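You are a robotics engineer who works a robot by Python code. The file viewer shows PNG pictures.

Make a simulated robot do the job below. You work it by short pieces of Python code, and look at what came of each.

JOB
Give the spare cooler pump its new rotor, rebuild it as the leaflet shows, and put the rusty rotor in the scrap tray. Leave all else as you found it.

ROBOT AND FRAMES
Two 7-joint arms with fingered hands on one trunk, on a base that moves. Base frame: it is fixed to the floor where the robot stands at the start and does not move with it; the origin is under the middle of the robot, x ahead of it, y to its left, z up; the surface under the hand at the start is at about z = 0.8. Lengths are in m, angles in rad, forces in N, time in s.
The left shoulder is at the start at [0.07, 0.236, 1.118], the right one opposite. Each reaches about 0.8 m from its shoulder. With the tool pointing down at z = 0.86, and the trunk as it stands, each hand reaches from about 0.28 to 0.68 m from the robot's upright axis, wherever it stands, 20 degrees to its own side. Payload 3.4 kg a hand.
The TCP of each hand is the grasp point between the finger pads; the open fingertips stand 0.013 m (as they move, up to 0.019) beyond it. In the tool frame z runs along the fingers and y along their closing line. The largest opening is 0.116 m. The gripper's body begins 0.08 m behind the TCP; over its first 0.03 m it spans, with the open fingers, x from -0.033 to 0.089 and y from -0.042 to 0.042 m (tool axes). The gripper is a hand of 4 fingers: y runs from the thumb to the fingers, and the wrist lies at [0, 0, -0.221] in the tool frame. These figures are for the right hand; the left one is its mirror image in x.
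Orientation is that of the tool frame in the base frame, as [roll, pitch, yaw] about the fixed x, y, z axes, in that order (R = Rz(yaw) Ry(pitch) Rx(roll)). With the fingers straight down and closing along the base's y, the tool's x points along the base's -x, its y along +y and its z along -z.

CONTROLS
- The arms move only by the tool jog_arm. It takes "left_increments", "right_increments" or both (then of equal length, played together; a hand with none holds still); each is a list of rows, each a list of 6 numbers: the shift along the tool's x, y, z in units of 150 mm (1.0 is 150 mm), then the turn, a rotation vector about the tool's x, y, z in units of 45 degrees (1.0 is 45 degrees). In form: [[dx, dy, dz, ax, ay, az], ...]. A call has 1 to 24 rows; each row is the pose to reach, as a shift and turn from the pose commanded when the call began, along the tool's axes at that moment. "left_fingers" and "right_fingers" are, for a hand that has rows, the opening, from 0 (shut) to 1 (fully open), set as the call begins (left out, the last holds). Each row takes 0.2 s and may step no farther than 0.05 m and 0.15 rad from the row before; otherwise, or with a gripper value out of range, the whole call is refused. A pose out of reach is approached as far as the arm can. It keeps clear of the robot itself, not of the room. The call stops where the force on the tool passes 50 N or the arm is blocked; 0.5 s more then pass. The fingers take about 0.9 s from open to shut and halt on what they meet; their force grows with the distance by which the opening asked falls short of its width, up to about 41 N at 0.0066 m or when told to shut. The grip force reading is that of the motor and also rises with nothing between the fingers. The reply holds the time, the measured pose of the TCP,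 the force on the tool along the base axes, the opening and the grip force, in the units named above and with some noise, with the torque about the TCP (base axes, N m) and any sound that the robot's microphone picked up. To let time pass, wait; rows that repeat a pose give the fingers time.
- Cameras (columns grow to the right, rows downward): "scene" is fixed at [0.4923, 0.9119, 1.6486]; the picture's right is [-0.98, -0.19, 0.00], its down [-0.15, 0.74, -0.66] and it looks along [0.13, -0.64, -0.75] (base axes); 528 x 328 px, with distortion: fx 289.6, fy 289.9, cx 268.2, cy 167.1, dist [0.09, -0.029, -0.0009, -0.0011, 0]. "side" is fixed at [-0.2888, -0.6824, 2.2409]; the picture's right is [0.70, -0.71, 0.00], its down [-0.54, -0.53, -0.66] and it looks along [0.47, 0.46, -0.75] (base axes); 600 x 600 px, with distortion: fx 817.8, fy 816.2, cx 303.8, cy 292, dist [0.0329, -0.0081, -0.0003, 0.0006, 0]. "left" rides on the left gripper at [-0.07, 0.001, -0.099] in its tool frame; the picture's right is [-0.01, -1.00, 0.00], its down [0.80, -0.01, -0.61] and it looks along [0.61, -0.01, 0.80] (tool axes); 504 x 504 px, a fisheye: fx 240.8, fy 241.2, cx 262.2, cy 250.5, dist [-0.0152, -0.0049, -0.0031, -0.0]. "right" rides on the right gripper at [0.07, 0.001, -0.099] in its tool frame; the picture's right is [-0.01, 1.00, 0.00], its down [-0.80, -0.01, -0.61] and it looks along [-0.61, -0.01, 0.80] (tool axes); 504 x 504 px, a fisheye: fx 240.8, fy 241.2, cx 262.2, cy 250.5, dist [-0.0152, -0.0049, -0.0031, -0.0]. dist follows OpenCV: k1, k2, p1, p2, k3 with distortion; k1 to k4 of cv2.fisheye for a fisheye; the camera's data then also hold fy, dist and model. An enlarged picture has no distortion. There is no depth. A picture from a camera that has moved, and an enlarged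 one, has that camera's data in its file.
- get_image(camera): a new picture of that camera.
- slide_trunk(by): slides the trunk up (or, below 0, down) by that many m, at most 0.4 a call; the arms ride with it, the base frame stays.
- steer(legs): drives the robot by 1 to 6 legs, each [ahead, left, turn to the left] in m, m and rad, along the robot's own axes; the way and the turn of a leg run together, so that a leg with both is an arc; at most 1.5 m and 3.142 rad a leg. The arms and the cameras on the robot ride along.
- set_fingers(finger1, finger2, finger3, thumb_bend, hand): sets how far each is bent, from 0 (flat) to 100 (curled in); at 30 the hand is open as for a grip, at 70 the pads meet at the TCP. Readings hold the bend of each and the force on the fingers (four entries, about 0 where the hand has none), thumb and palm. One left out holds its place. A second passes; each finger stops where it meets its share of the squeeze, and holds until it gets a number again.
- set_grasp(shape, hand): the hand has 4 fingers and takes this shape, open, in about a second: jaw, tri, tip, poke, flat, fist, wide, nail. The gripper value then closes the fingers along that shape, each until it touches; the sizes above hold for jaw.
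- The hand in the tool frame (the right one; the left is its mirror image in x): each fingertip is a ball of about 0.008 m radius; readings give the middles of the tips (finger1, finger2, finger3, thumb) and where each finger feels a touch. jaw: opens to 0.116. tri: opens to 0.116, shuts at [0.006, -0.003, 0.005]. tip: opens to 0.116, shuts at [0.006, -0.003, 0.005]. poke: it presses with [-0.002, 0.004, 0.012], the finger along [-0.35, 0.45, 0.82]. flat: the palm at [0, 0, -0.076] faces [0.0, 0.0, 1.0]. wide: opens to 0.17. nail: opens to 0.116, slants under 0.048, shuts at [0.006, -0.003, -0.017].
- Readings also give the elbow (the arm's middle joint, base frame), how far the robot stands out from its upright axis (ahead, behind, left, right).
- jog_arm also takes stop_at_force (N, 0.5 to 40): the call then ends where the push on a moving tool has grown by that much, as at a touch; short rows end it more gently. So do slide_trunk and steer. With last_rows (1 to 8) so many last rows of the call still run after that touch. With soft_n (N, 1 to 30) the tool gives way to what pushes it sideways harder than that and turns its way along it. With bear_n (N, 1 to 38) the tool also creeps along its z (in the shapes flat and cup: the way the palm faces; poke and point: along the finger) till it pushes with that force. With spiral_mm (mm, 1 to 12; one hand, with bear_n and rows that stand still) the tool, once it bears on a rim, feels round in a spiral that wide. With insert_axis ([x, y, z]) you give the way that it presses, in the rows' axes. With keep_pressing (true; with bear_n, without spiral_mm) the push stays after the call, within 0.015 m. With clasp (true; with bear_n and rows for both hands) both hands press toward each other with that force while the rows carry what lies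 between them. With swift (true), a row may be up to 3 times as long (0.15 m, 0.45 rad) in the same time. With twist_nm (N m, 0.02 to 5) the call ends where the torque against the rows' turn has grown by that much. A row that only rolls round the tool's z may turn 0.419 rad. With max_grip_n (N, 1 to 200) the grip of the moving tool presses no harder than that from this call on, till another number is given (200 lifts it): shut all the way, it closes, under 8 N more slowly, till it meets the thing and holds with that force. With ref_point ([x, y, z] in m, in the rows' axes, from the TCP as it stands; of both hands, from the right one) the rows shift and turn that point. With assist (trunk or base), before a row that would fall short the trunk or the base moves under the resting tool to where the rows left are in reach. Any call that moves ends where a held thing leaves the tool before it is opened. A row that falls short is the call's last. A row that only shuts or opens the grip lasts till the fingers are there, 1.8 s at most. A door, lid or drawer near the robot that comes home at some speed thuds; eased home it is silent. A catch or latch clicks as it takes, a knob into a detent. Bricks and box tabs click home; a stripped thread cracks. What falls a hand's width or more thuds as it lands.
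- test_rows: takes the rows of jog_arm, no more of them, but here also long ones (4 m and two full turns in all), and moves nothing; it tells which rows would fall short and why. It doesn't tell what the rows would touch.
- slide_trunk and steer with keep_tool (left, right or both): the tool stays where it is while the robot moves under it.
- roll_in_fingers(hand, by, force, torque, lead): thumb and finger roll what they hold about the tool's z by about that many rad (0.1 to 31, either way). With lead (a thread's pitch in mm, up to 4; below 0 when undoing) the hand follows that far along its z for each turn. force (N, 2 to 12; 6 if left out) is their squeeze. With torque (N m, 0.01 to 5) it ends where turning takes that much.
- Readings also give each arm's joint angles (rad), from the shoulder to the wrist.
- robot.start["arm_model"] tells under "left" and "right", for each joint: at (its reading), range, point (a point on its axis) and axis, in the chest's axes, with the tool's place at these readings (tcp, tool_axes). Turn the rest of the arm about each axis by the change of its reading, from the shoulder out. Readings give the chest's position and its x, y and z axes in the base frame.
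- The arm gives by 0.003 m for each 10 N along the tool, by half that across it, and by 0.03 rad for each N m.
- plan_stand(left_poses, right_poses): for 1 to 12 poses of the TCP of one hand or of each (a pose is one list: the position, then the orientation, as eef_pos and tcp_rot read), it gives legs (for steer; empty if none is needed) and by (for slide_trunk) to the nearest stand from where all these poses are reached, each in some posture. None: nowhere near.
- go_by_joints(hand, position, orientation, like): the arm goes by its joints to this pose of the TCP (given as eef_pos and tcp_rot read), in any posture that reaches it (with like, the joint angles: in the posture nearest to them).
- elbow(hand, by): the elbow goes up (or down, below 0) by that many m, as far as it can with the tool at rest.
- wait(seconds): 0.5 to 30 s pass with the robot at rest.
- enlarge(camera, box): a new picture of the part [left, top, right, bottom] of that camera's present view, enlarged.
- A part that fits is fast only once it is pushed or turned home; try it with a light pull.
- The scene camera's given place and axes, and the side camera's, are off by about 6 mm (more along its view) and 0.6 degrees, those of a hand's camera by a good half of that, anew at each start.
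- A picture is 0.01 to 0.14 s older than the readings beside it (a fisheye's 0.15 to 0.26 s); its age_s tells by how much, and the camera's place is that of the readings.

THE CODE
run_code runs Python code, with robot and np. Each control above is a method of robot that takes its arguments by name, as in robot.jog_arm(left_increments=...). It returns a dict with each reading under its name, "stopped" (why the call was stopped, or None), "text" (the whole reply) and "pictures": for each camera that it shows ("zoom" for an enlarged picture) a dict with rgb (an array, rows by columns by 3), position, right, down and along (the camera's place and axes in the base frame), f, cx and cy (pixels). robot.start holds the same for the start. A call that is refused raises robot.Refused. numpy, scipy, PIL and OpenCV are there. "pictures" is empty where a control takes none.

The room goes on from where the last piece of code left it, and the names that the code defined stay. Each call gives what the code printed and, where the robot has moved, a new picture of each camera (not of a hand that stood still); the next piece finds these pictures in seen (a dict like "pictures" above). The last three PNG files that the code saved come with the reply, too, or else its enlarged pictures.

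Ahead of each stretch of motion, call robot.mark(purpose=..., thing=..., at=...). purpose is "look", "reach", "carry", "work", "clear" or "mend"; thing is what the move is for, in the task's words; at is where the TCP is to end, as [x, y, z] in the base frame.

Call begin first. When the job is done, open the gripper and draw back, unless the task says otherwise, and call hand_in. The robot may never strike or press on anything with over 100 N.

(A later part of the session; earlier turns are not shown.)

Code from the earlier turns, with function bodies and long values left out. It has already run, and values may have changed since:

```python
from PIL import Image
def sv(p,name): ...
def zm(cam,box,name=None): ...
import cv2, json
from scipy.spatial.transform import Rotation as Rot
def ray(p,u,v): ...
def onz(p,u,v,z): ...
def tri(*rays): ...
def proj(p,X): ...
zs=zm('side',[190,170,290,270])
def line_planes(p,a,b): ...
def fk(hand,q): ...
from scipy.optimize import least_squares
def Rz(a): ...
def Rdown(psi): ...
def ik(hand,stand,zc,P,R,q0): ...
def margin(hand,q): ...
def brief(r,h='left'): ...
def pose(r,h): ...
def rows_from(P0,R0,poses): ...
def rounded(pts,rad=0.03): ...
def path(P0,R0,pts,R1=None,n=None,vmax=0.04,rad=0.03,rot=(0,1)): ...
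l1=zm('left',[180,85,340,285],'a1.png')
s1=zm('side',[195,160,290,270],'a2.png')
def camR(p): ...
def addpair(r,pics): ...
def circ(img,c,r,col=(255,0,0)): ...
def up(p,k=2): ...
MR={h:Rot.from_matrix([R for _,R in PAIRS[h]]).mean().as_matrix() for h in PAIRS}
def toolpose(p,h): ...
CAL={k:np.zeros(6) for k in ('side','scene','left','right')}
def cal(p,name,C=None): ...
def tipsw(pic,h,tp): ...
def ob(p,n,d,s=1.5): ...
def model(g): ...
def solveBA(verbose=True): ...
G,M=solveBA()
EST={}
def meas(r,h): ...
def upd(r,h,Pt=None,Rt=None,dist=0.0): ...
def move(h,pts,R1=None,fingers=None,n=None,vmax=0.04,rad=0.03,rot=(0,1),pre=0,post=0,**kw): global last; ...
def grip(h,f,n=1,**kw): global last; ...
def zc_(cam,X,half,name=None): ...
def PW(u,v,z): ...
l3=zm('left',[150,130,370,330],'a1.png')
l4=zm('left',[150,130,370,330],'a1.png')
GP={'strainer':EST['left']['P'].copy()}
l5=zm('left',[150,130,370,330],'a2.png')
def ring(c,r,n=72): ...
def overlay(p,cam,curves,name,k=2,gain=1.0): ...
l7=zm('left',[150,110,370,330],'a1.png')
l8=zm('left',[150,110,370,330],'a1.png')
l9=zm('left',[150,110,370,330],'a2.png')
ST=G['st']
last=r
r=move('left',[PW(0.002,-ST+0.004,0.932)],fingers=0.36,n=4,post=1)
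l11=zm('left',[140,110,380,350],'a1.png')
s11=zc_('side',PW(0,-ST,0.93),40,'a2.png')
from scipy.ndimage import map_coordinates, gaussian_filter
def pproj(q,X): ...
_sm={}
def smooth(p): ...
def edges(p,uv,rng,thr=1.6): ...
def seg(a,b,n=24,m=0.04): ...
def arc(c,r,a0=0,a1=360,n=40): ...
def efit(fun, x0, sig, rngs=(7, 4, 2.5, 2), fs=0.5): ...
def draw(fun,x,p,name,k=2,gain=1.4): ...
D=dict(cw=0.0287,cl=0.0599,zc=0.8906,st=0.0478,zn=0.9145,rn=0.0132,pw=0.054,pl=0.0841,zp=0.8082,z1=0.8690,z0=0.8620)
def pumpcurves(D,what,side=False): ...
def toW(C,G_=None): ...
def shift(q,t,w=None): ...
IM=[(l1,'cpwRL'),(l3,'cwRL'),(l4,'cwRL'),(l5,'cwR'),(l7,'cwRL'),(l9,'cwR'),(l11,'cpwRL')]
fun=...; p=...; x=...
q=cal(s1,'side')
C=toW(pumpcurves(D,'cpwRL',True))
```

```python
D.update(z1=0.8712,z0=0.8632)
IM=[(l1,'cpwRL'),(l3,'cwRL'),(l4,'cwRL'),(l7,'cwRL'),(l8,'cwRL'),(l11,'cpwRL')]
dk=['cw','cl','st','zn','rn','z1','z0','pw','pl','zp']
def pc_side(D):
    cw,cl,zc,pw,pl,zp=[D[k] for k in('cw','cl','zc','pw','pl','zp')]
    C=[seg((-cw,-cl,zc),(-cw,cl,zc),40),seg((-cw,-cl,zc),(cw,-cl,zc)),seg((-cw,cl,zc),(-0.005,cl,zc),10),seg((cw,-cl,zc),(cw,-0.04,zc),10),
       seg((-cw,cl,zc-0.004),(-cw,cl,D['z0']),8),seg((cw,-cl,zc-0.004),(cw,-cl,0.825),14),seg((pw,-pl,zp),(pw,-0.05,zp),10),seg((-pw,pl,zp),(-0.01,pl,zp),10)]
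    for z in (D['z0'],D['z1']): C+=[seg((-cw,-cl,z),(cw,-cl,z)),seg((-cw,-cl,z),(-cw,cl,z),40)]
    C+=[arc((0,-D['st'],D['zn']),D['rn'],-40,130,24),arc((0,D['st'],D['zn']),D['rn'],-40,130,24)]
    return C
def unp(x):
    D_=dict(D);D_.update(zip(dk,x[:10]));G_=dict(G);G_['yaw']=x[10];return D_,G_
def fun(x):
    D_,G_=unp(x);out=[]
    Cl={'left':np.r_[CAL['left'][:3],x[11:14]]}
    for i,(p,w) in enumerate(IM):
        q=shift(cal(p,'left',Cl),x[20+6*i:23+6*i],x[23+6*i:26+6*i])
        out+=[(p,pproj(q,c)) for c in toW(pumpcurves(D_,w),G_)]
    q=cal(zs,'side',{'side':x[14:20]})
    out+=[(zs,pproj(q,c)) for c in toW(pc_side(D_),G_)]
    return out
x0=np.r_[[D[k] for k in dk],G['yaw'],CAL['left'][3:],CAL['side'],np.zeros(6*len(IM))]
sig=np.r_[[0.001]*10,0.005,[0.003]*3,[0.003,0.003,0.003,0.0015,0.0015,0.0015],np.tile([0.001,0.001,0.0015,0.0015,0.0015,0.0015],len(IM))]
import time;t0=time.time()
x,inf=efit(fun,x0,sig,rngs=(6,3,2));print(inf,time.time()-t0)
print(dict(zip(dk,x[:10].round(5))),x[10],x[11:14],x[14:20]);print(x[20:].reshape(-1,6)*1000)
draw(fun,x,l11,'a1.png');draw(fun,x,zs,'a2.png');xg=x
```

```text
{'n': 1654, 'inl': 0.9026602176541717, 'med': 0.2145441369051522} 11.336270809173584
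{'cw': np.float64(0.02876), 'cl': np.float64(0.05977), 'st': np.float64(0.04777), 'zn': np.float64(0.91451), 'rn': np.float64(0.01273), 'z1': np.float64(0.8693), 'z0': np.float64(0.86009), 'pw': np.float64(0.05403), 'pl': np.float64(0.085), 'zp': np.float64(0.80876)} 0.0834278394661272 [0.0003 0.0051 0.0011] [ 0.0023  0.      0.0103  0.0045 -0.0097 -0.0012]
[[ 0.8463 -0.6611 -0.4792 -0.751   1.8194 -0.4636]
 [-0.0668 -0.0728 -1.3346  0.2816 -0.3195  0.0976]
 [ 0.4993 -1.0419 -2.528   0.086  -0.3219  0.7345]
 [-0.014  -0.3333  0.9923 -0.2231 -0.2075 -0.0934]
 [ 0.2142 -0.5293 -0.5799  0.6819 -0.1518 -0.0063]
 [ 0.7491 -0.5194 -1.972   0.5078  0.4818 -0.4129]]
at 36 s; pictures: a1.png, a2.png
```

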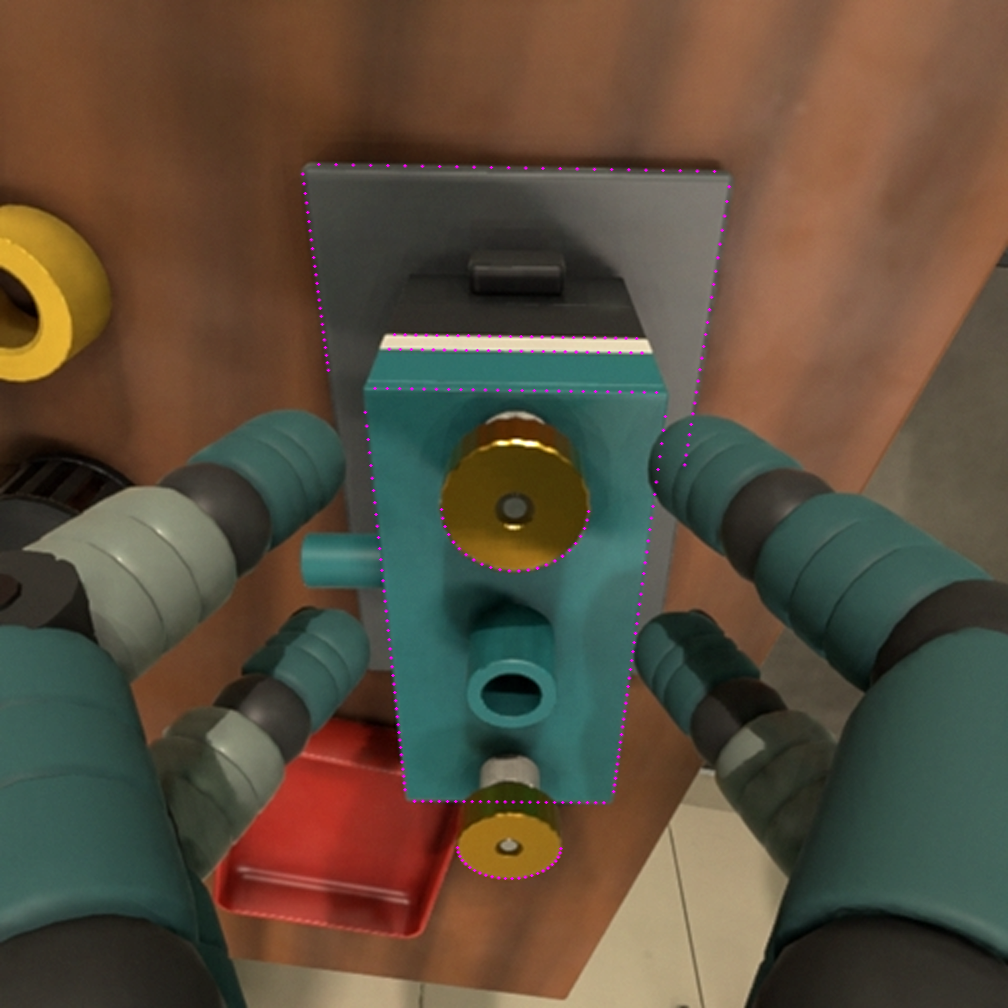

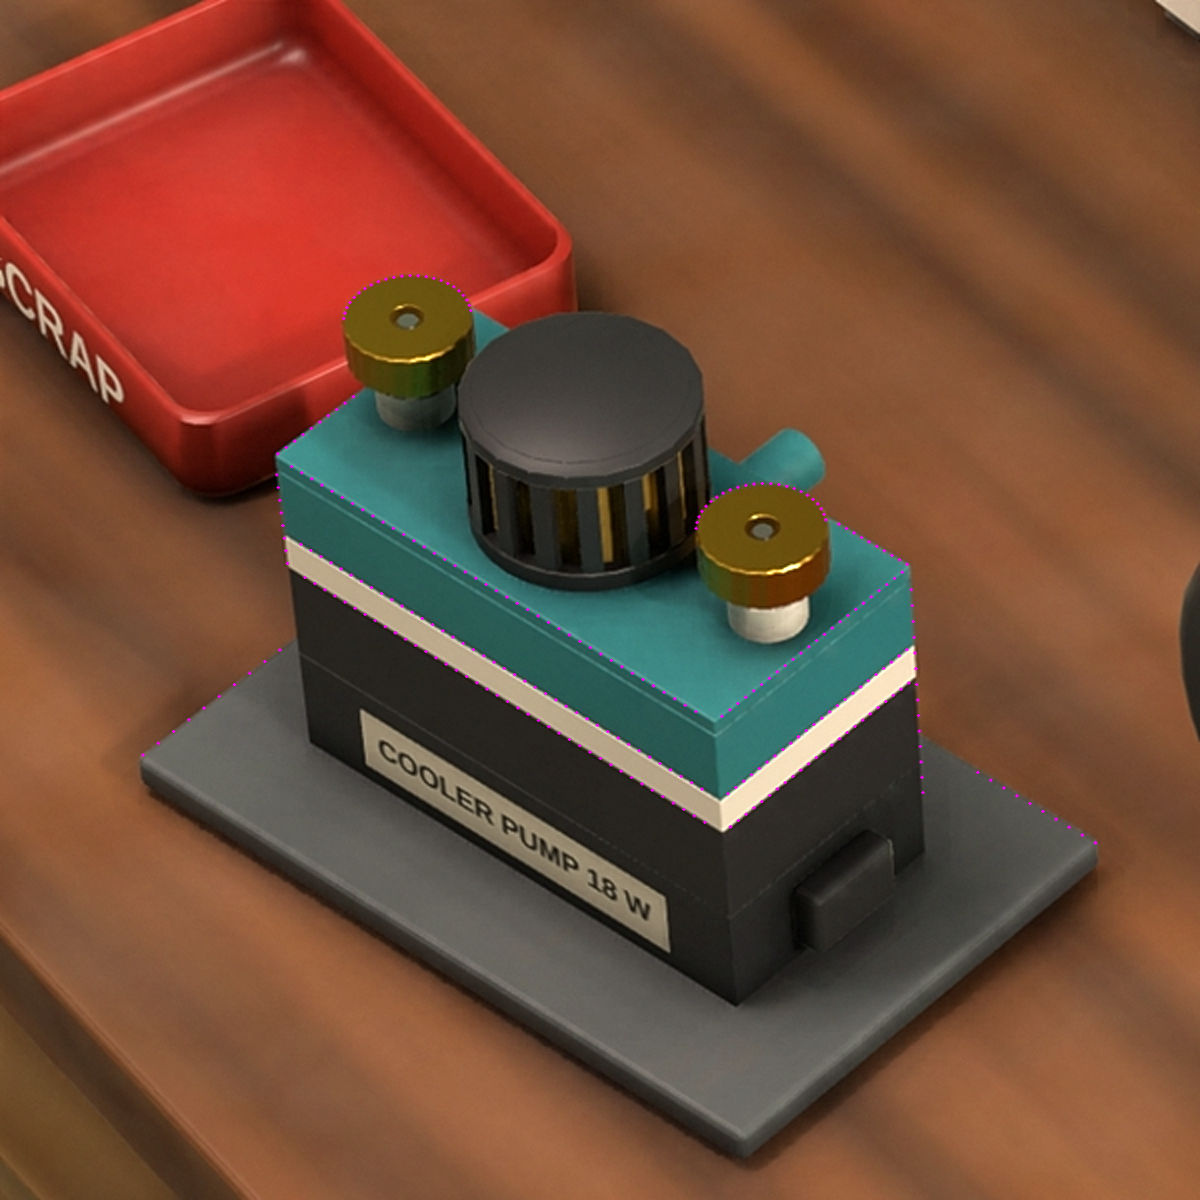

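```python
D,G=unp(xg); CAL['left']=np.r_[CAL['left'][:3],xg[11:14]]; CAL['side']=xg[14:20].copy()
for k in('zc','zn','z1','z0','zp'):D[k]+=0.001
CAL['side'][:3]+=camR(zs).T@np.array([0,0,0.001])
ST=D['st'];PSI=np.pi/2+G['yaw'];RL=Rdown(PSI)
def locate(p,C,h='left',name=None,rngs=(8,4,2.5,2),rot=0.0015,t0=None):
    q=cal(p,h);Cw=toW(C)
    fun=lambda x:[(p,pproj(shift(q,x[:3],x[3:]),c)) for c in Cw]
    x,inf=efit(fun,np.r_[np.zeros(3) if t0 is None else t0,0,0,0],[0.003]*3+[rot]*3,rngs=rngs)
    if name:draw(fun,x,p,name)
    P,R=toolpose(p,h);Rw=Rot.from_rotvec(x[3:]).as_matrix();q2=shift(q,x[:3],x[3:])
    return q2['position']+Rw@(P-q['position']),Rw@R,q2,x,inf
for nm,p,w in (('l4',l4,'cwRL'),('l8',l8,'cwRL'),('l11',l11,'cpwRL')):
    P,R,q,x,inf=locate(p,pumpcurves(D,w))
    print(nm,P,'axis in tool',R.T@(PW(0,0,P[2]-0.005)-P),x*1000,inf)
print(EST['left']['P'],GP)
```

```text
l4 [0.6204 0.4485 0.9181] axis in tool [-0.0007  0.0011  0.005 ] [ 0.5129 -1.1034 -1.5494  0.4232 -0.2093  0.6687] {'n': 190, 'inl': 0.8473684210526315, 'med': 0.25671145685958585}
l8 [0.6224 0.4472 0.9138] axis in tool [ 0.0008 -0.0007  0.005 ] [ 0.224  -0.5506  0.4013  0.8384 -0.0938  0.0103] {'n': 190, 'inl': 0.8473684210526315, 'med': 0.21622336992513083}
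l11 [0.6275 0.4048 0.9317] axis in tool [ 0.0434 -0.0021  0.0049] [ 0.7937 -0.5467 -1.011   0.7201  0.6556 -0.2939] {'n': 282, 'inl': 0.9078014184397163, 'med': 0.2199850231150561}
[0.6271 0.4045 0.932 ] {'strainer': array([0.6204, 0.448 , 0.919 ]), 'sleeve': array([0.6225, 0.4471, 0.9139])}
at 36 s; pictures: none, as the robot has not moved
```

```python
def setest(h,P,R=None,v=0.0003**2):
    EST[h]['P']=np.array(P).copy();EST[h]['v']=v
    if R is not None:EST[h]['R']=R;EST[h]['vr']=0.001**2
P,R,q,x,inf=locate(l11,pumpcurves(D,'cpwRL'));setest('left',P,R)
PX=0.019
def tcp_for(X,R,px,pz=0.005): return np.array(X)-R@np.array([px,0,pz])
tg=tcp_for(PW(0,-ST,0.9108),RL,PX)
robot.mark(purpose='reach',thing='right thumb nut',at=tg.tolist())
r=move('left',[tg+[0,0.003,0.011],tg],RL,n=5,post=2,rad=0.01,fingers=0.32)
l12=zm('left',[140,130,380,370],'a1.png'); s12=zc_('side',PW(0,-ST,0.915),30,'a2.png')
P,R,q,x,inf=locate(l12,pumpcurves(D,'cpwRL'));print(P,'nut in tool',R.T@(PW(0,-ST,0.9108)-P),x*1000,inf)
```

```text
t 37.9 stop None | left pos [0.6275, 0.3801, 0.9162] rot [3.141, -0.003, 1.653] F [0.0, -0.3, 0.0] T [-0.01, 0.04, -0.01] gap 0.0376 grip 0.1 ff [0.0, 0.0, 0.0, 0.1, 0.1, 0.1]
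  est [0.6273 0.3809 0.9158] [-3.1416 -0.0008  1.6537] meas-pred [ 0.3758 -1.1297  0.0113] rd-cam [-0.0799 -0.1815  0.7773]
[0.6274 0.3814 0.9157] nut in tool [ 0.0189 -0.0003  0.005 ] [-0.17    1.101   0.2653  0.5936 -0.0166 -0.0851] {'n': 274, 'inl': 0.8394160583941606, 'med': 0.25943304589995947}
at 38 s; pictures: scene, left, side, a1.png, a2.png
```

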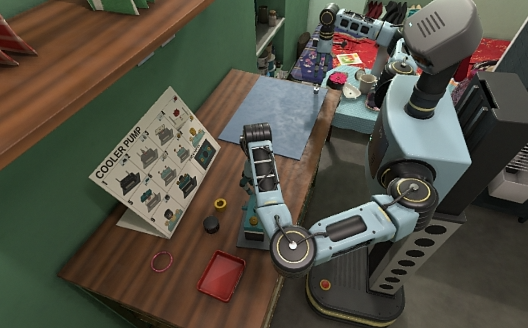

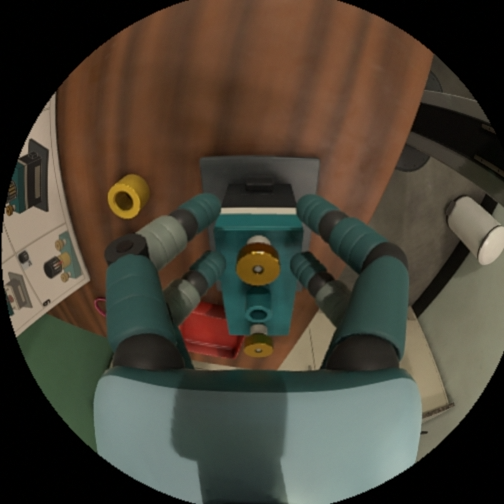

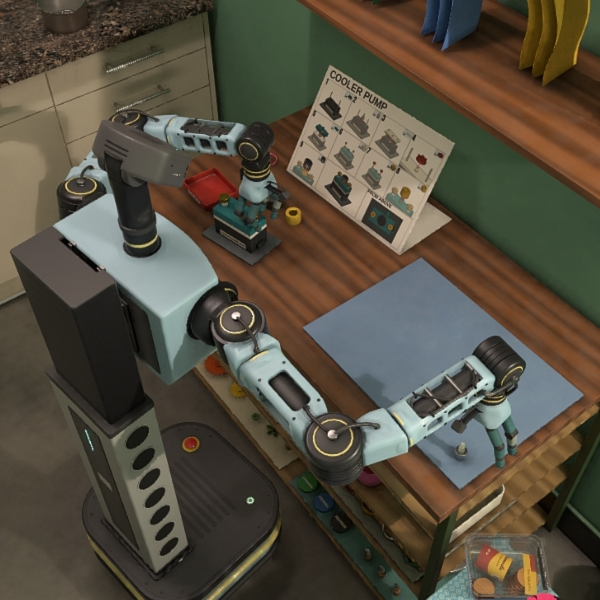

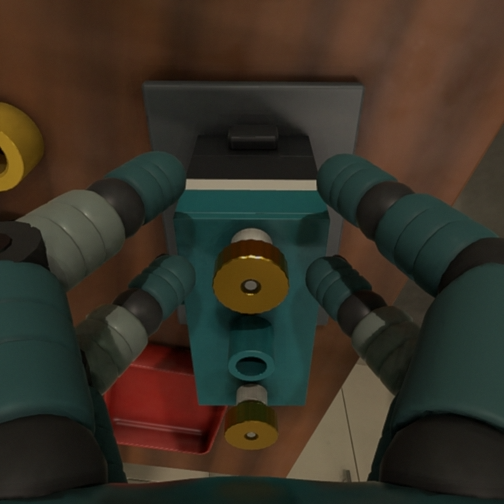

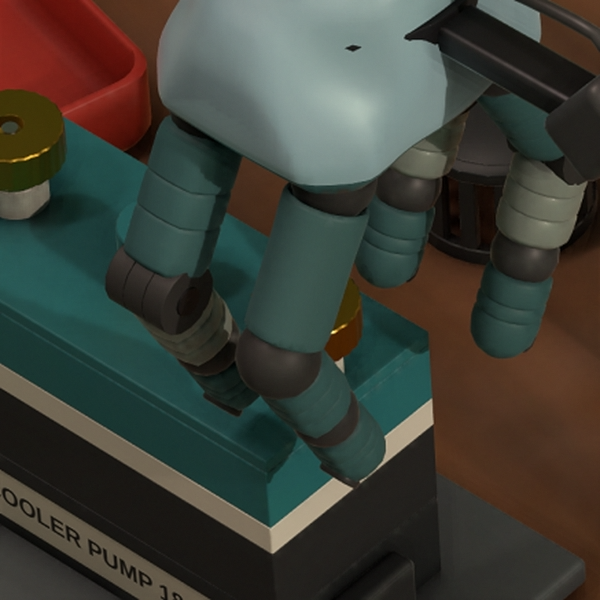

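```python
setest('left',P,R)
robot.mark(purpose='work',thing='right thumb nut: unscrew it',at=EST['left']['P'].tolist())
r=grip('left',0.0,max_grip_n=14)
print(r['text'])
l13=zm('left',[140,130,380,370],'a1.png'); s13=zc_('side',PW(0,-ST,0.915),30,'a2.png')
```

```text
t 43.0 stop None | left pos [0.6283, 0.3796, 0.9144] rot [3.141, -0.001, 1.653] F [0.3, -2.3, -0.9] T [-0.04, 0.01, 0.0] gap 0.0069 grip 14.4 ff [0.0, 11.7, 11.6, 0.1, 0.1, 0.0]
  tips [[-0.0186, 0.0061, 0.0043], [0.0196, 0.0177, 0.0044], [0.0186, -0.0171, 0.0035], [-0.019, -0.0046, 0.0031]]
  est [0.6276 0.3811 0.9155] [-3.1411 -0.0031  1.6514] meas-pred [ 0.6686 -1.4715 -0.8544] rd-cam [ 0.427  -0.7445 -0.955 ]
time: 43.0
left_eef_pos: [0.6283, 0.3796, 0.9144]
left_tcp_rot: [3.141, -0.001, 1.653]
left_ft_force: [0.3, -2.3, -0.9]
left_mean force: [0.19, -1.82, -1.24]
left_torque: [-0.04, 0.01, 0.0]
left_finger_gap: 0.0069
left_gripper_force: 14.4
left_shape: tip
left_bend: [71.0, 63.0, 64.0, 72.0]
left_finger forces: [0.0, 11.7, 11.6, 0.1, 0.1, 0.0]
left_fingertips: [[-0.0186, 0.0061, 0.0043], [0.0196, 0.0177, 0.0044], [0.0186, -0.0171, 0.0035], [-0.019, -0.0046, 0.0031]]
left_touch: [-, [0.0203, 0.0132, 0.0041], [0.0209, -0.0129, 0.0048], -]
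left_joint angles: [1.408, 0.672, -1.321, 1.894, 1.494, -1.749, 1.281]
left_elbow: [0.4922, 0.6484, 1.0831]
right_eef_pos: [0.5015, -0.3391, 0.9295]
right_tcp_rot: [3.141, -0.002, 3.136]
right_ft_force: [-0.3, 0.0, -0.6]
right_mean force: [-0.04, 0.06, -0.03]
right_torque: [-0.01, -0.01, 0.03]
right_finger_gap: 0.1158
right_gripper_force: 0.1
right_shape: jaw
right_bend: [30.0, 30.0, 30.0, 30.0]
right_finger forces: [0.1, 0.0, 0.0, 0.0, 0.0, 0.0]
right_fingertips: [[0.019, 0.066, 0.0058], [-0.0181, 0.0662, 0.0044], [-0.0195, -0.0661, 0.0042], [0.0191, -0.0658, 0.0052]]
right_joint angles: [1.707, 1.857, -1.557, 1.634, 1.543, -1.716, -1.789]
right_elbow: [0.209, -0.2403, 1.1094]
left joints allow a turn about the tool's z of: [4.189, -1.745]
trunk travel left (down, up): [-0.624, 0.316]
robot x, y, heading: [0.192, 0.2682, -0.001]
stands out: [0.493, 0.263, 0.449, 0.679]
chest position: [0.1941, 0.262, 1.1154]
chest axes: [[1.0, 0.0015, -0.0022], [-0.0015, 1.0, 0.0019], [0.0022, -0.0019, 1.0]]
at 44 s; pictures: scene, left, side, a1.png, a2.png
```

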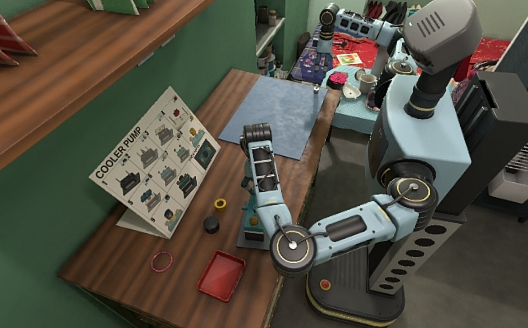

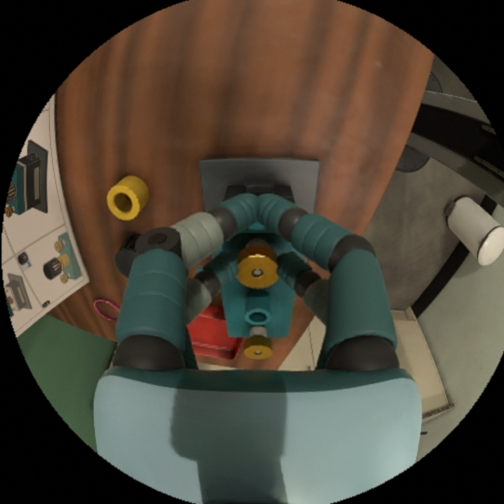

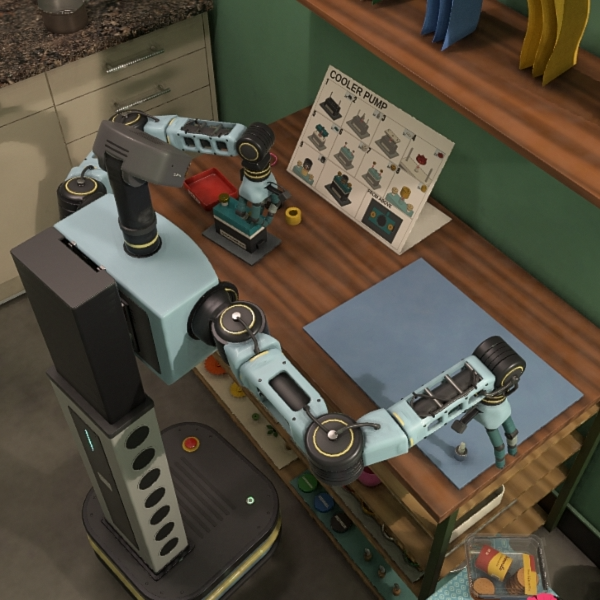

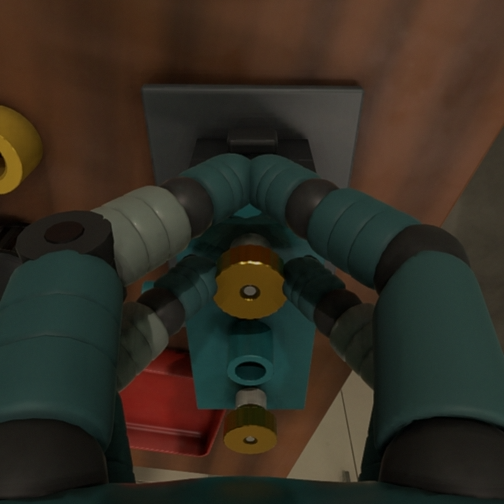

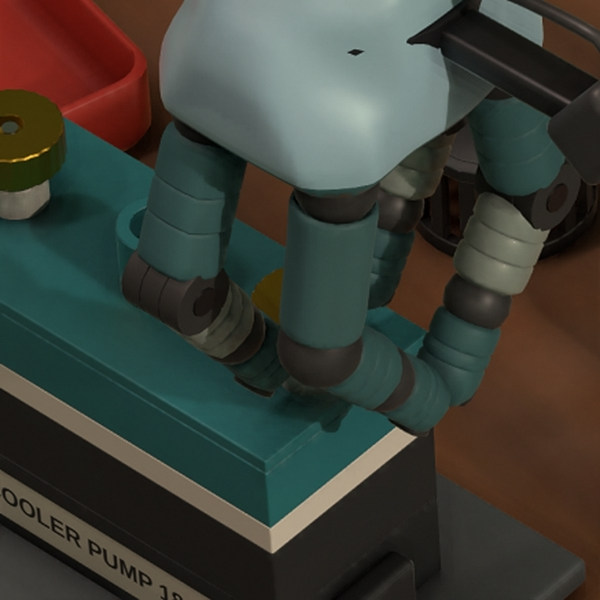

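```python
P,R,q,x,inf=locate(l13,pumpcurves(D,'cpL'));print(P,'nut in tool',R.T@(PW(0,-ST,0.9108)-P),x*1000,inf)
def extra(r):
    e=[l for l in r['text'].split('\n') if not l.startswith(('left_','right_','time','trunk','robot x','stands','chest','right joints'))]
    if e: print('  >>',e)
def turn(dpsi,px,dz=0.0,step=0.2,fingers=None,pre=0,post=0,dxy=(0,0),py=0.0,h='left',**kw):
    # turn about the vertical axis through the pinch point; dz>0 is up; dxy is a world shift spread over the stroke
    global last
    E=EST[h];P0,R0=E['P'].copy(),E['R'].copy();ref=np.array([px,py,0.005])
    n=int(np.ceil(abs(dpsi)/step))+1; n=max(2,min(n,24-pre-post))
    w=np.ones(n);w[0]=0.5;w[-1]=0.5;u=np.cumsum(w)/w.sum()
    dl=R0.T@np.array([dxy[0],dxy[1],0.]);dl[2]=-dz
    rows=[[0.]*6]*pre+[[float(dl[0]*t/0.15),float(dl[1]*t/0.15),float(dl[2]*t/0.15),0.,0.,float(-dpsi*t/(np.pi/4))] for t in u]
    rows+=[rows[-1]]*post
    a={h+'_increments':rows,'ref_point':ref.tolist()}
    if fingers is not None:a[h+'_fingers']=float(fingers)
    r=robot.jog_arm(**a,**kw);last=r;brief(r,h);extra(r)
    R1=R0@Rot.from_rotvec([0,0,-dpsi]).as_matrix();P1=P0+R0@(ref+dl)-R1@ref
    upd(r,h,P1,R1,0.08);E=EST[h]
    print('  pinch pt',E['P']+E['R']@ref,'psi',np.degrees(psi_of(E['R'])),'meanF',r.get(h+'_mean force'));return r
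def psi_of(R):
    a=np.arctan2(R[1,0],R[0,0]);return a+2*np.pi if a<-1.6 else a
r=turn(np.radians(90),PX,dz=0.0005,step=0.14,post=2,twist_nm=0.4)
l14=zm('left',[140,130,380,370],'a1.png'); s14=zc_('side',PW(0,-ST,0.915),30,'a2.png')
```

```text
[0.6272 0.3808 0.9143] nut in tool [ 0.0195 -0.      0.0035] [-0.5937  0.4513 -1.1308  0.4783  0.3784  0.4154] {'n': 197, 'inl': 0.8730964467005076, 'med': 0.2512596752579549}
t 49.1 stop None | left pos [0.6471, 0.4016, 0.9165] rot [3.139, 0.004, -3.06] F [7.2, 0.1, -2.4] T [0.0, -0.07, -0.02] gap 0.0069 grip 14.4 ff [0.0, 12.7, 12.6, 0.0, 0.0, 0.0]
  >> ["left joints allow a turn about the tool's z of: [5.76, -0.175]"]
  est [0.6459 0.4018 0.9161] [ 3.139   0.0007 -3.0601] meas-pred [1.7386 0.5685 0.0617] rd-cam [ 0.7162 -0.9783  0.7698]
  pinch pt [0.6269 0.4003 0.9111] psi 184.6666971661978 meanF [6.41, 0.22, -2.04]
at 50 s; pictures: scene, left, side, a1.png, a2.png
```

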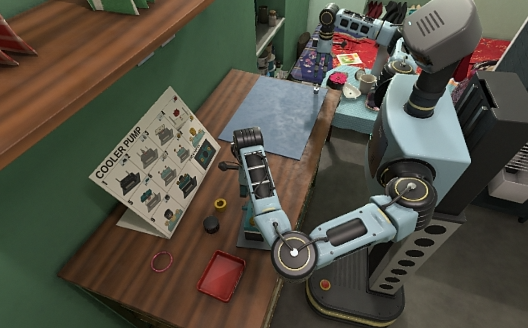

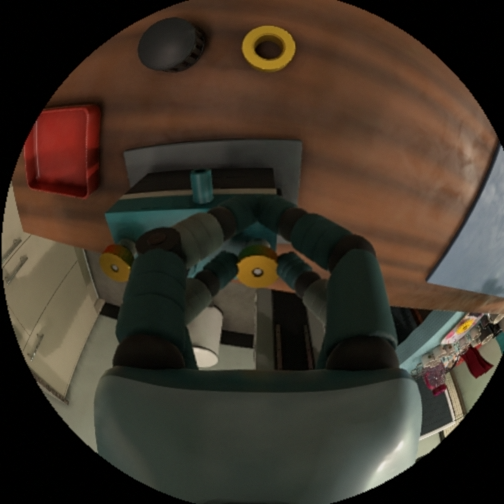

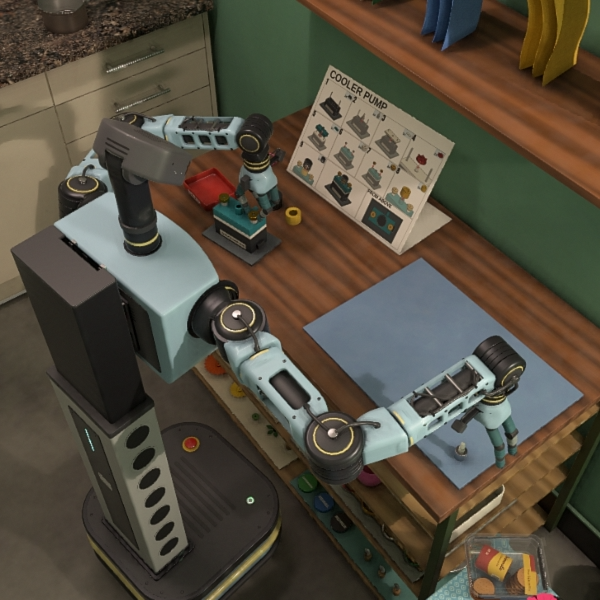

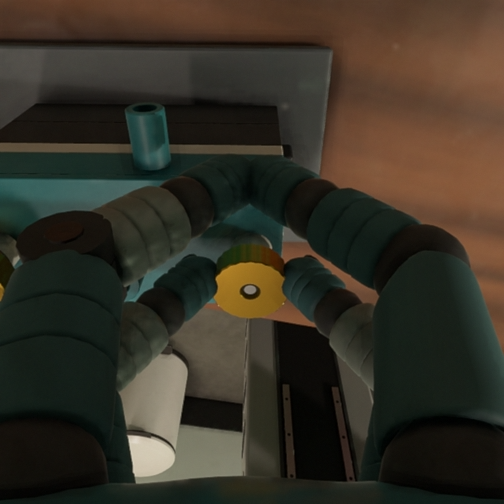

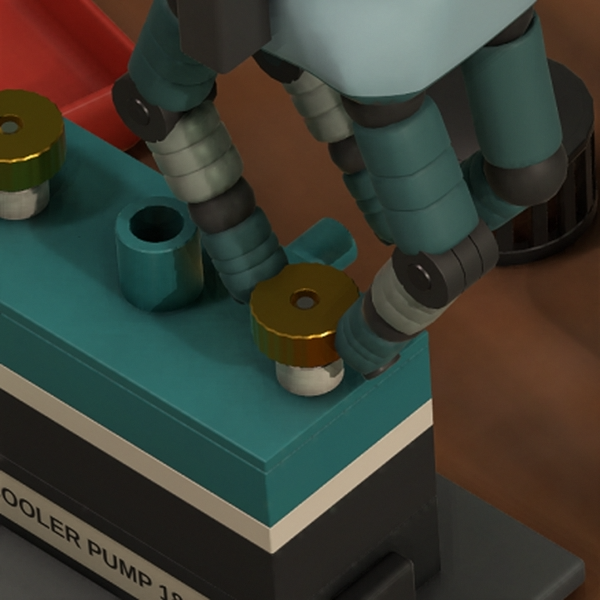

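```python
def nutz(v,z0,name=None,a0=60,a1=200,p=None):
    p=zc_('side',PW(0,v,0.91),20) if p is None else p
    q=cal(p,'side')
    fun=lambda x:[(p,pproj(q,c)) for c in toW([arc((x[1],v+x[2],x[0]),D['rn'],a0,a1,40)])]
    x,inf=efit(fun,[z0,0,0],[0.003,0.0001,0.0001],rngs=(10,5,3))
    if name:draw(fun,x,p,name)
    return x,inf
print(nutz(-ST,D['zn'],a0=20,a1=130,p=s11))
print(nutz(-ST,D['zn'],'a1.png',a0=20,a1=130))
print(nutz(ST,D['zn'],a0=20,a1=130))
l15=zm('left',[220,230,300,310],'a2.png')
print(r['left_fingertips'],r.get('left_touch'))
```

```text
(array([ 0.9153, -0.    ,  0.    ]), {'n': 35, 'inl': 0.8857142857142857, 'med': 0.1865486974538768})
(array([ 0.9153, -0.    ,  0.    ]), {'n': 35, 'inl': 0.8, 'med': 0.42656419323118433})
(array([ 0.9155,  0.    , -0.    ]), {'n': 40, 'inl': 1.0, 'med': 0.32151206290915285})
[[-0.0186, 0.0061, 0.0043], [0.0196, 0.0177, 0.0044], [0.0186, -0.0171, 0.0035], [-0.019, -0.0046, 0.0031]] [None, [0.0214, 0.0126, 0.0036], [0.0202, -0.0125, 0.0043], None]
at 55 s; pictures: a1.png, a2.png
```

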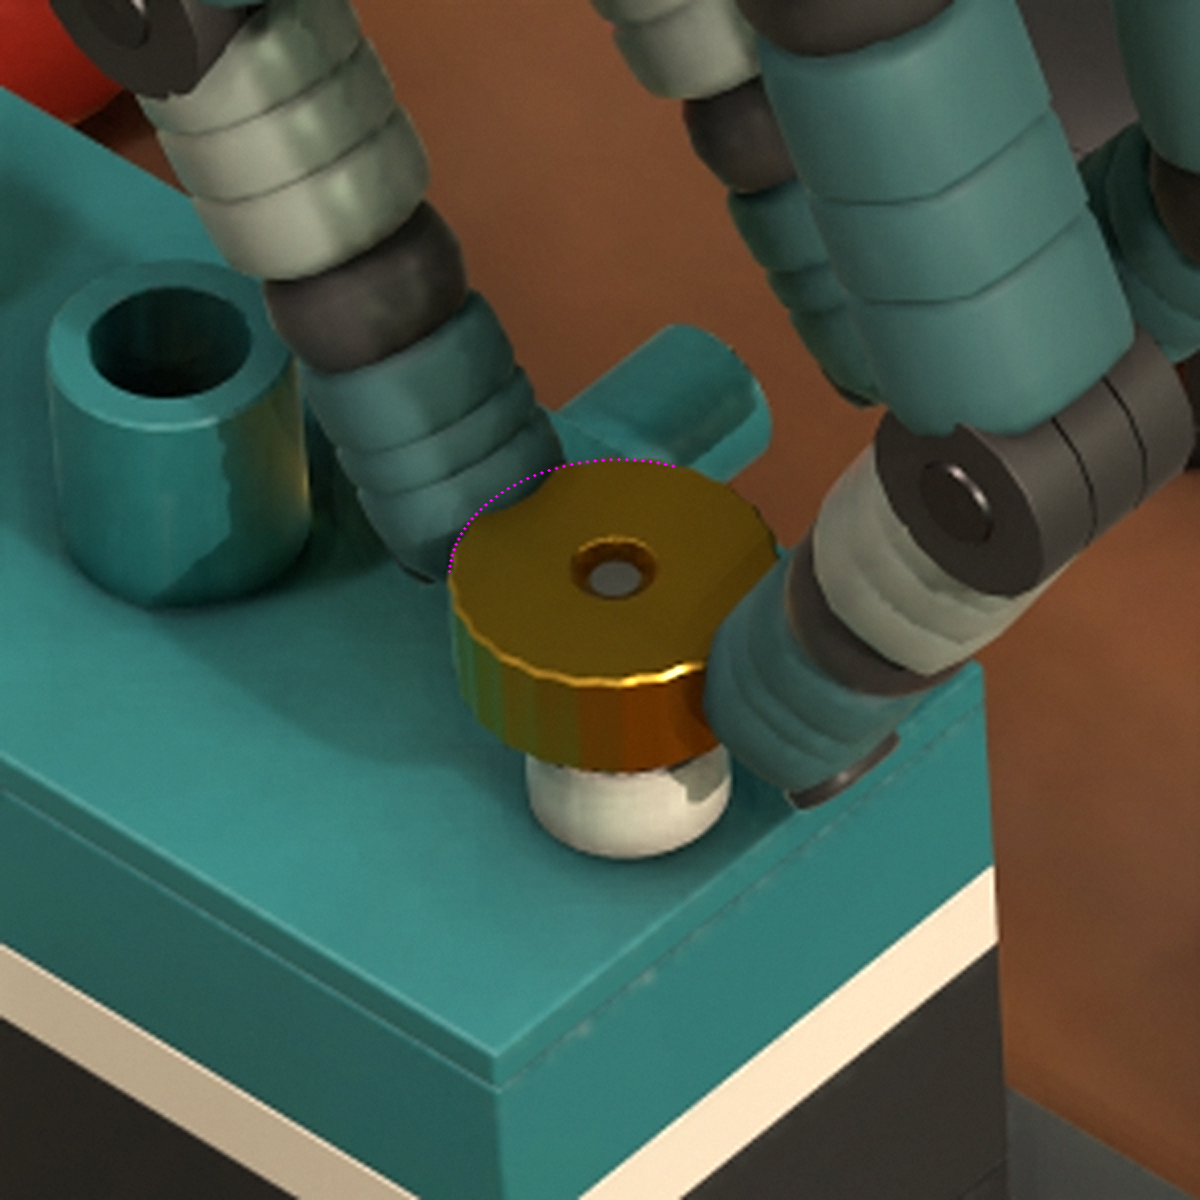

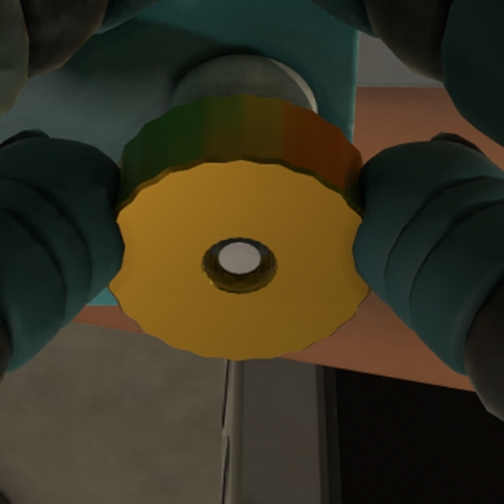

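```python
CAL['left'][:3]+=MR['left'].T@np.array([0.001,0,0]); G['cy']+=0.001
CAL['side'][:3]+=camR(zs).T@np.array([0,0.001,0])
# inlet height
P,R,q,x,inf=locate(l11,pumpcurves(D,'cpwRL'))
fun=lambda y:[(l11,pproj(q,c)) for c in toW([arc((0,0,y[0]),y[1],0,180,30),arc((0,0,y[0]),y[2],0,360,30)])]
print('inlet',efit(fun,[0.911,0.0093,0.0063],[0.002,0.001,0.001]))
def pc_any(D,what='c'):
    cw,cl,zc,pw,pl,zp=[D[k] for k in('cw','cl','zc','pw','pl','zp')];C=[]
    cs=[(-1,-1),(1,-1),(1,1),(-1,1),(-1,-1)]
    for (a,b),(c,d) in zip(cs[:-1],cs[1:]):
        if 'c' in what:C.append(seg((a*cw,b*cl,zc),(c*cw,d*cl,zc),36))
        C.append(seg((a*pw,b*pl,zp),(c*pw,d*pl,zp),36))
    return C
r=turn(np.radians(-205),PX,dz=0.0003,step=0.33,fingers=0.27,pre=1,post=2,dxy=(0,0.0008))
l16=zm('left',[130,130,390,390],'a1.png'); s16=zc_('side',PW(0,-ST,0.915),30,'a2.png')
```

```text
inlet (array([0.9115, 0.0063, 0.0063]), {'n': 60, 'inl': 1.0, 'med': 0.1419895918985042})
Traceback (most recent call last):
  File "code33", line 15, in <module>
    r=turn(np.radians(-205),PX,dz=0.0003,step=0.33,fingers=0.27,pre=1,post=2,dxy=(0,0.0008))
  File "code31", line 17, in turn
    r=robot.jog_arm(**a,**kw);last=r;brief(r,h);extra(r)
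Refused: row 2 steps farther than a row can; nothing moved
at 57 s; pictures: scene, side
```

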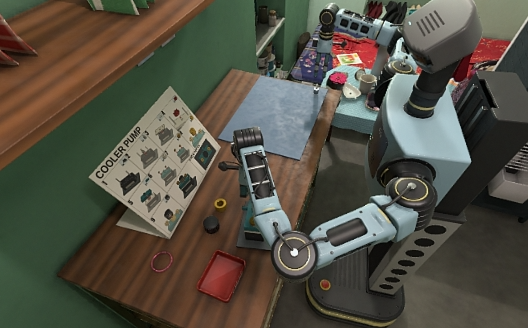

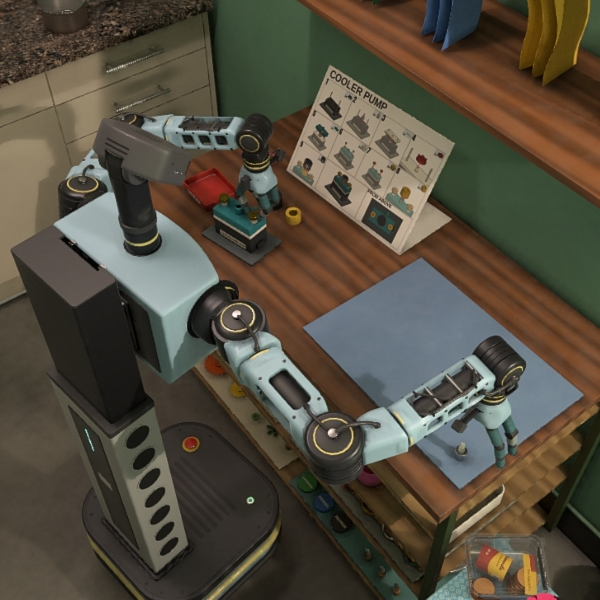

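```python
r=turn(np.radians(-205),PX,dz=0.0003,step=0.3,fingers=0.28,pre=1,post=2,swift=True)
l16=zm('left',[130,130,390,390]); s16=zc_('side',PW(0,-ST,0.915),30,'a2.png')
P,R,q,x,inf=locate(l16,pc_any(D),name='a1.png');print(P,'nut in tool',R.T@(PW(0,-ST,0.9108)-P),x*1000,inf)
print(r['left_fingertips'])
```

```text
t 63.9 stop None | left pos [0.6091, 0.4058, 0.9165] rot [-3.139, -0.001, -0.351] F [0.3, -0.5, 0.5] T [0.0, 0.02, -0.02] gap 0.0325 grip 0.1 ff [0.1, 0.0, 0.0, 0.1, 0.1, 0.0]
  >> ["left joints allow a turn about the tool's z of: [2.269, -3.665]"]
  est [0.6091 0.4067 0.9169] [-3.1392  0.0002 -0.3536] meas-pred [ 0.032  -0.3315  0.8977] rd-cam [-0.117  -1.4625 -1.5573]
  pinch pt [0.627  0.4001 0.9119] psi -20.260430140667918 meanF [0.5, 0.18, -0.16]
[0.6075 0.4065 0.9167] nut in tool [ 0.0188 -0.0012  0.0059] [-1.9601 -1.2038 -1.3506 -0.7371  0.0337  7.6327] {'n': 136, 'inl': 0.8235294117647058, 'med': 0.34649462228312916}
[[-0.0189, 0.023, 0.0034], [0.0192, 0.0241, 0.0044], [0.0187, -0.024, 0.0056], [-0.0185, -0.0249, 0.0037]]
at 64 s; pictures: scene, left, side, a2.png, a1.png
```

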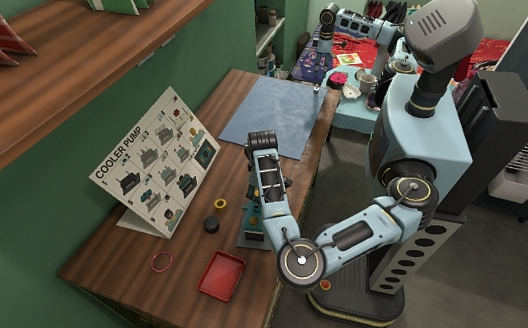

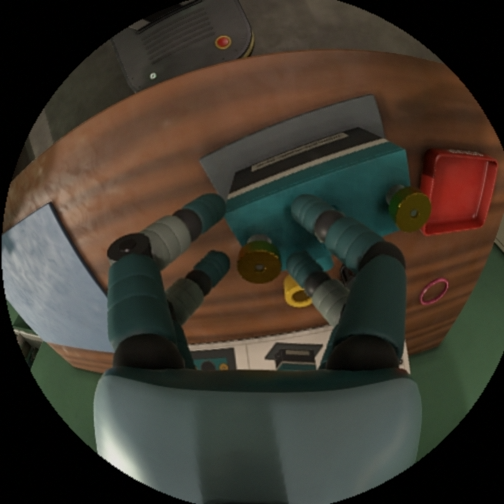

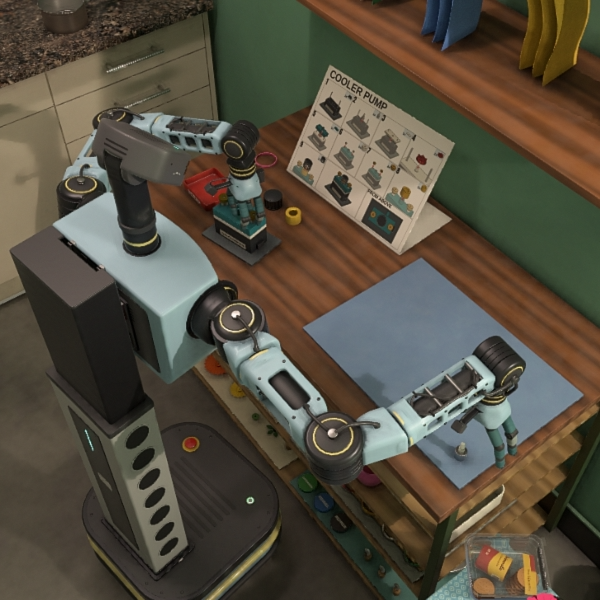

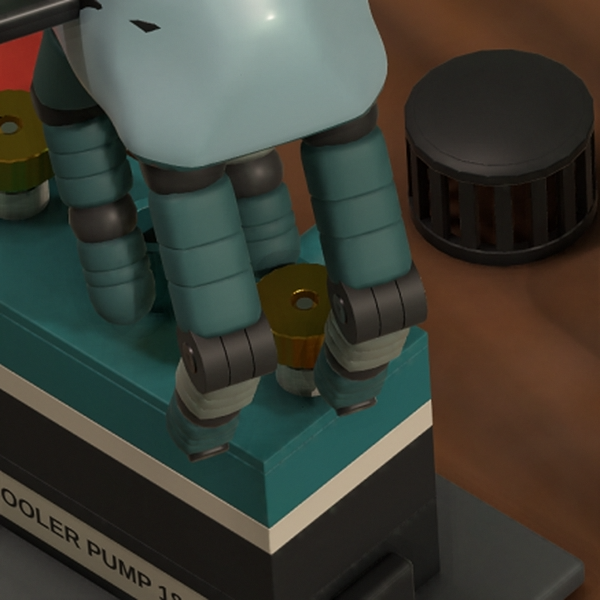

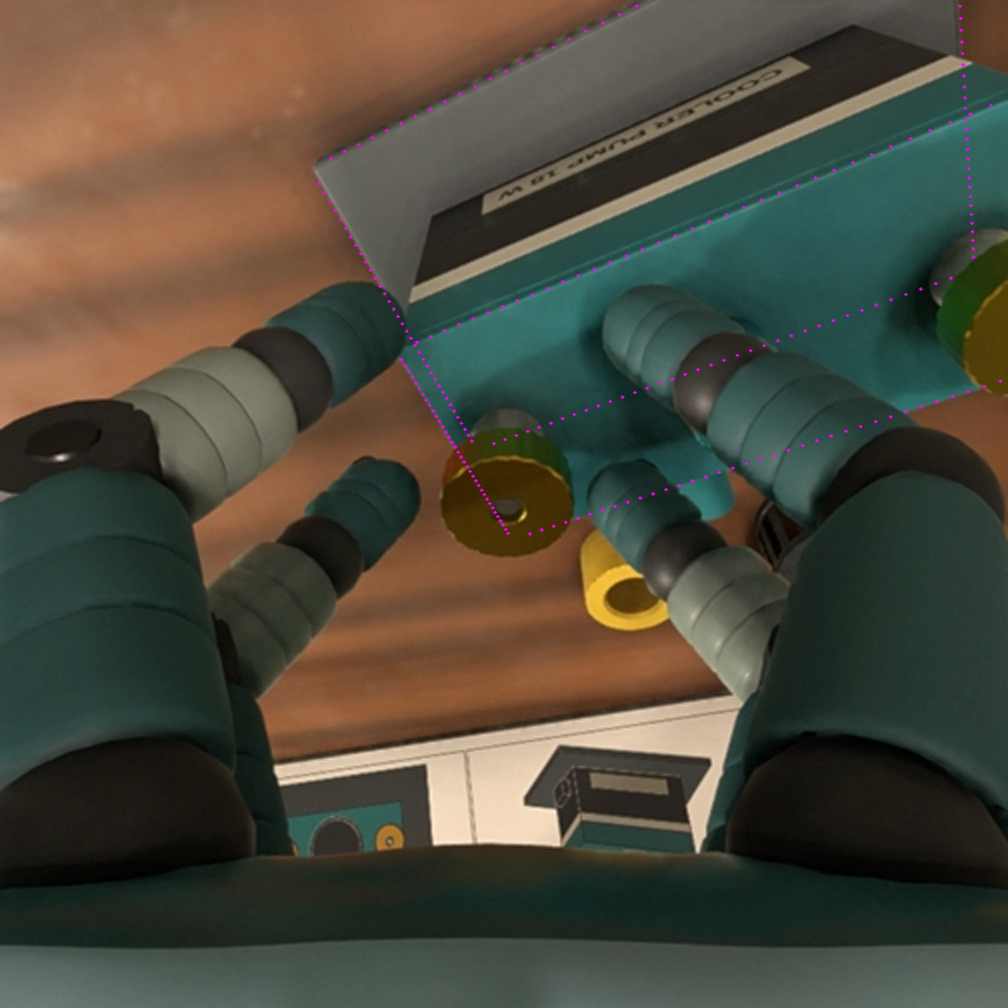

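```python
r=turn(np.radians(205),PX,dz=0.0008,step=0.28,fingers=0.125,pre=2,post=2,swift=True,twist_nm=0.2,py=-0.0005)
print(r['left_fingertips'],r.get('left_touch'))
print(nutz(-ST,D['zn'],'a1.png',a0=-10,a1=70))
l17=zm('left',[220,230,300,310],'a2.png')
```

```text
t 68.8 stop None | left pos [0.6439, 0.4022, 0.9167] rot [3.138, 0.001, -3.058] F [-2.1, 2.6, 0.7] T [-0.01, 0.01, -0.07] gap 0.0173 grip 14.1 ff [0.1, 14.2, 12.7, 0.0, 0.0, 0.0]
  >> ["left joints allow a turn about the tool's z of: [5.76, -0.175]"]
  est [0.6453 0.4025 0.9174] [ 3.1393  0.0009 -3.0586] meas-pred [-1.2526 -0.1948 -0.49  ] rd-cam [-1.765  -0.4786 -1.0067]
  pinch pt [0.6264 0.4005 0.9124] psi 184.75741384403787 meanF [-1.44, 1.96, 0.35]
[[-0.0193, 0.0036, -0.0021], [0.0188, 0.0165, 0.003], [0.0192, -0.0185, 0.0041], [-0.0179, -0.0087, 0.001]] [None, [0.0187, 0.0121, 0.0042], [0.0177, -0.0118, 0.0036], None]
(array([ 0.9158,  0.    , -0.    ]), {'n': 39, 'inl': 0.9743589743589743, 'med': 0.2458997357720099})
at 69 s; pictures: scene, left, side, a1.png, a2.png
```

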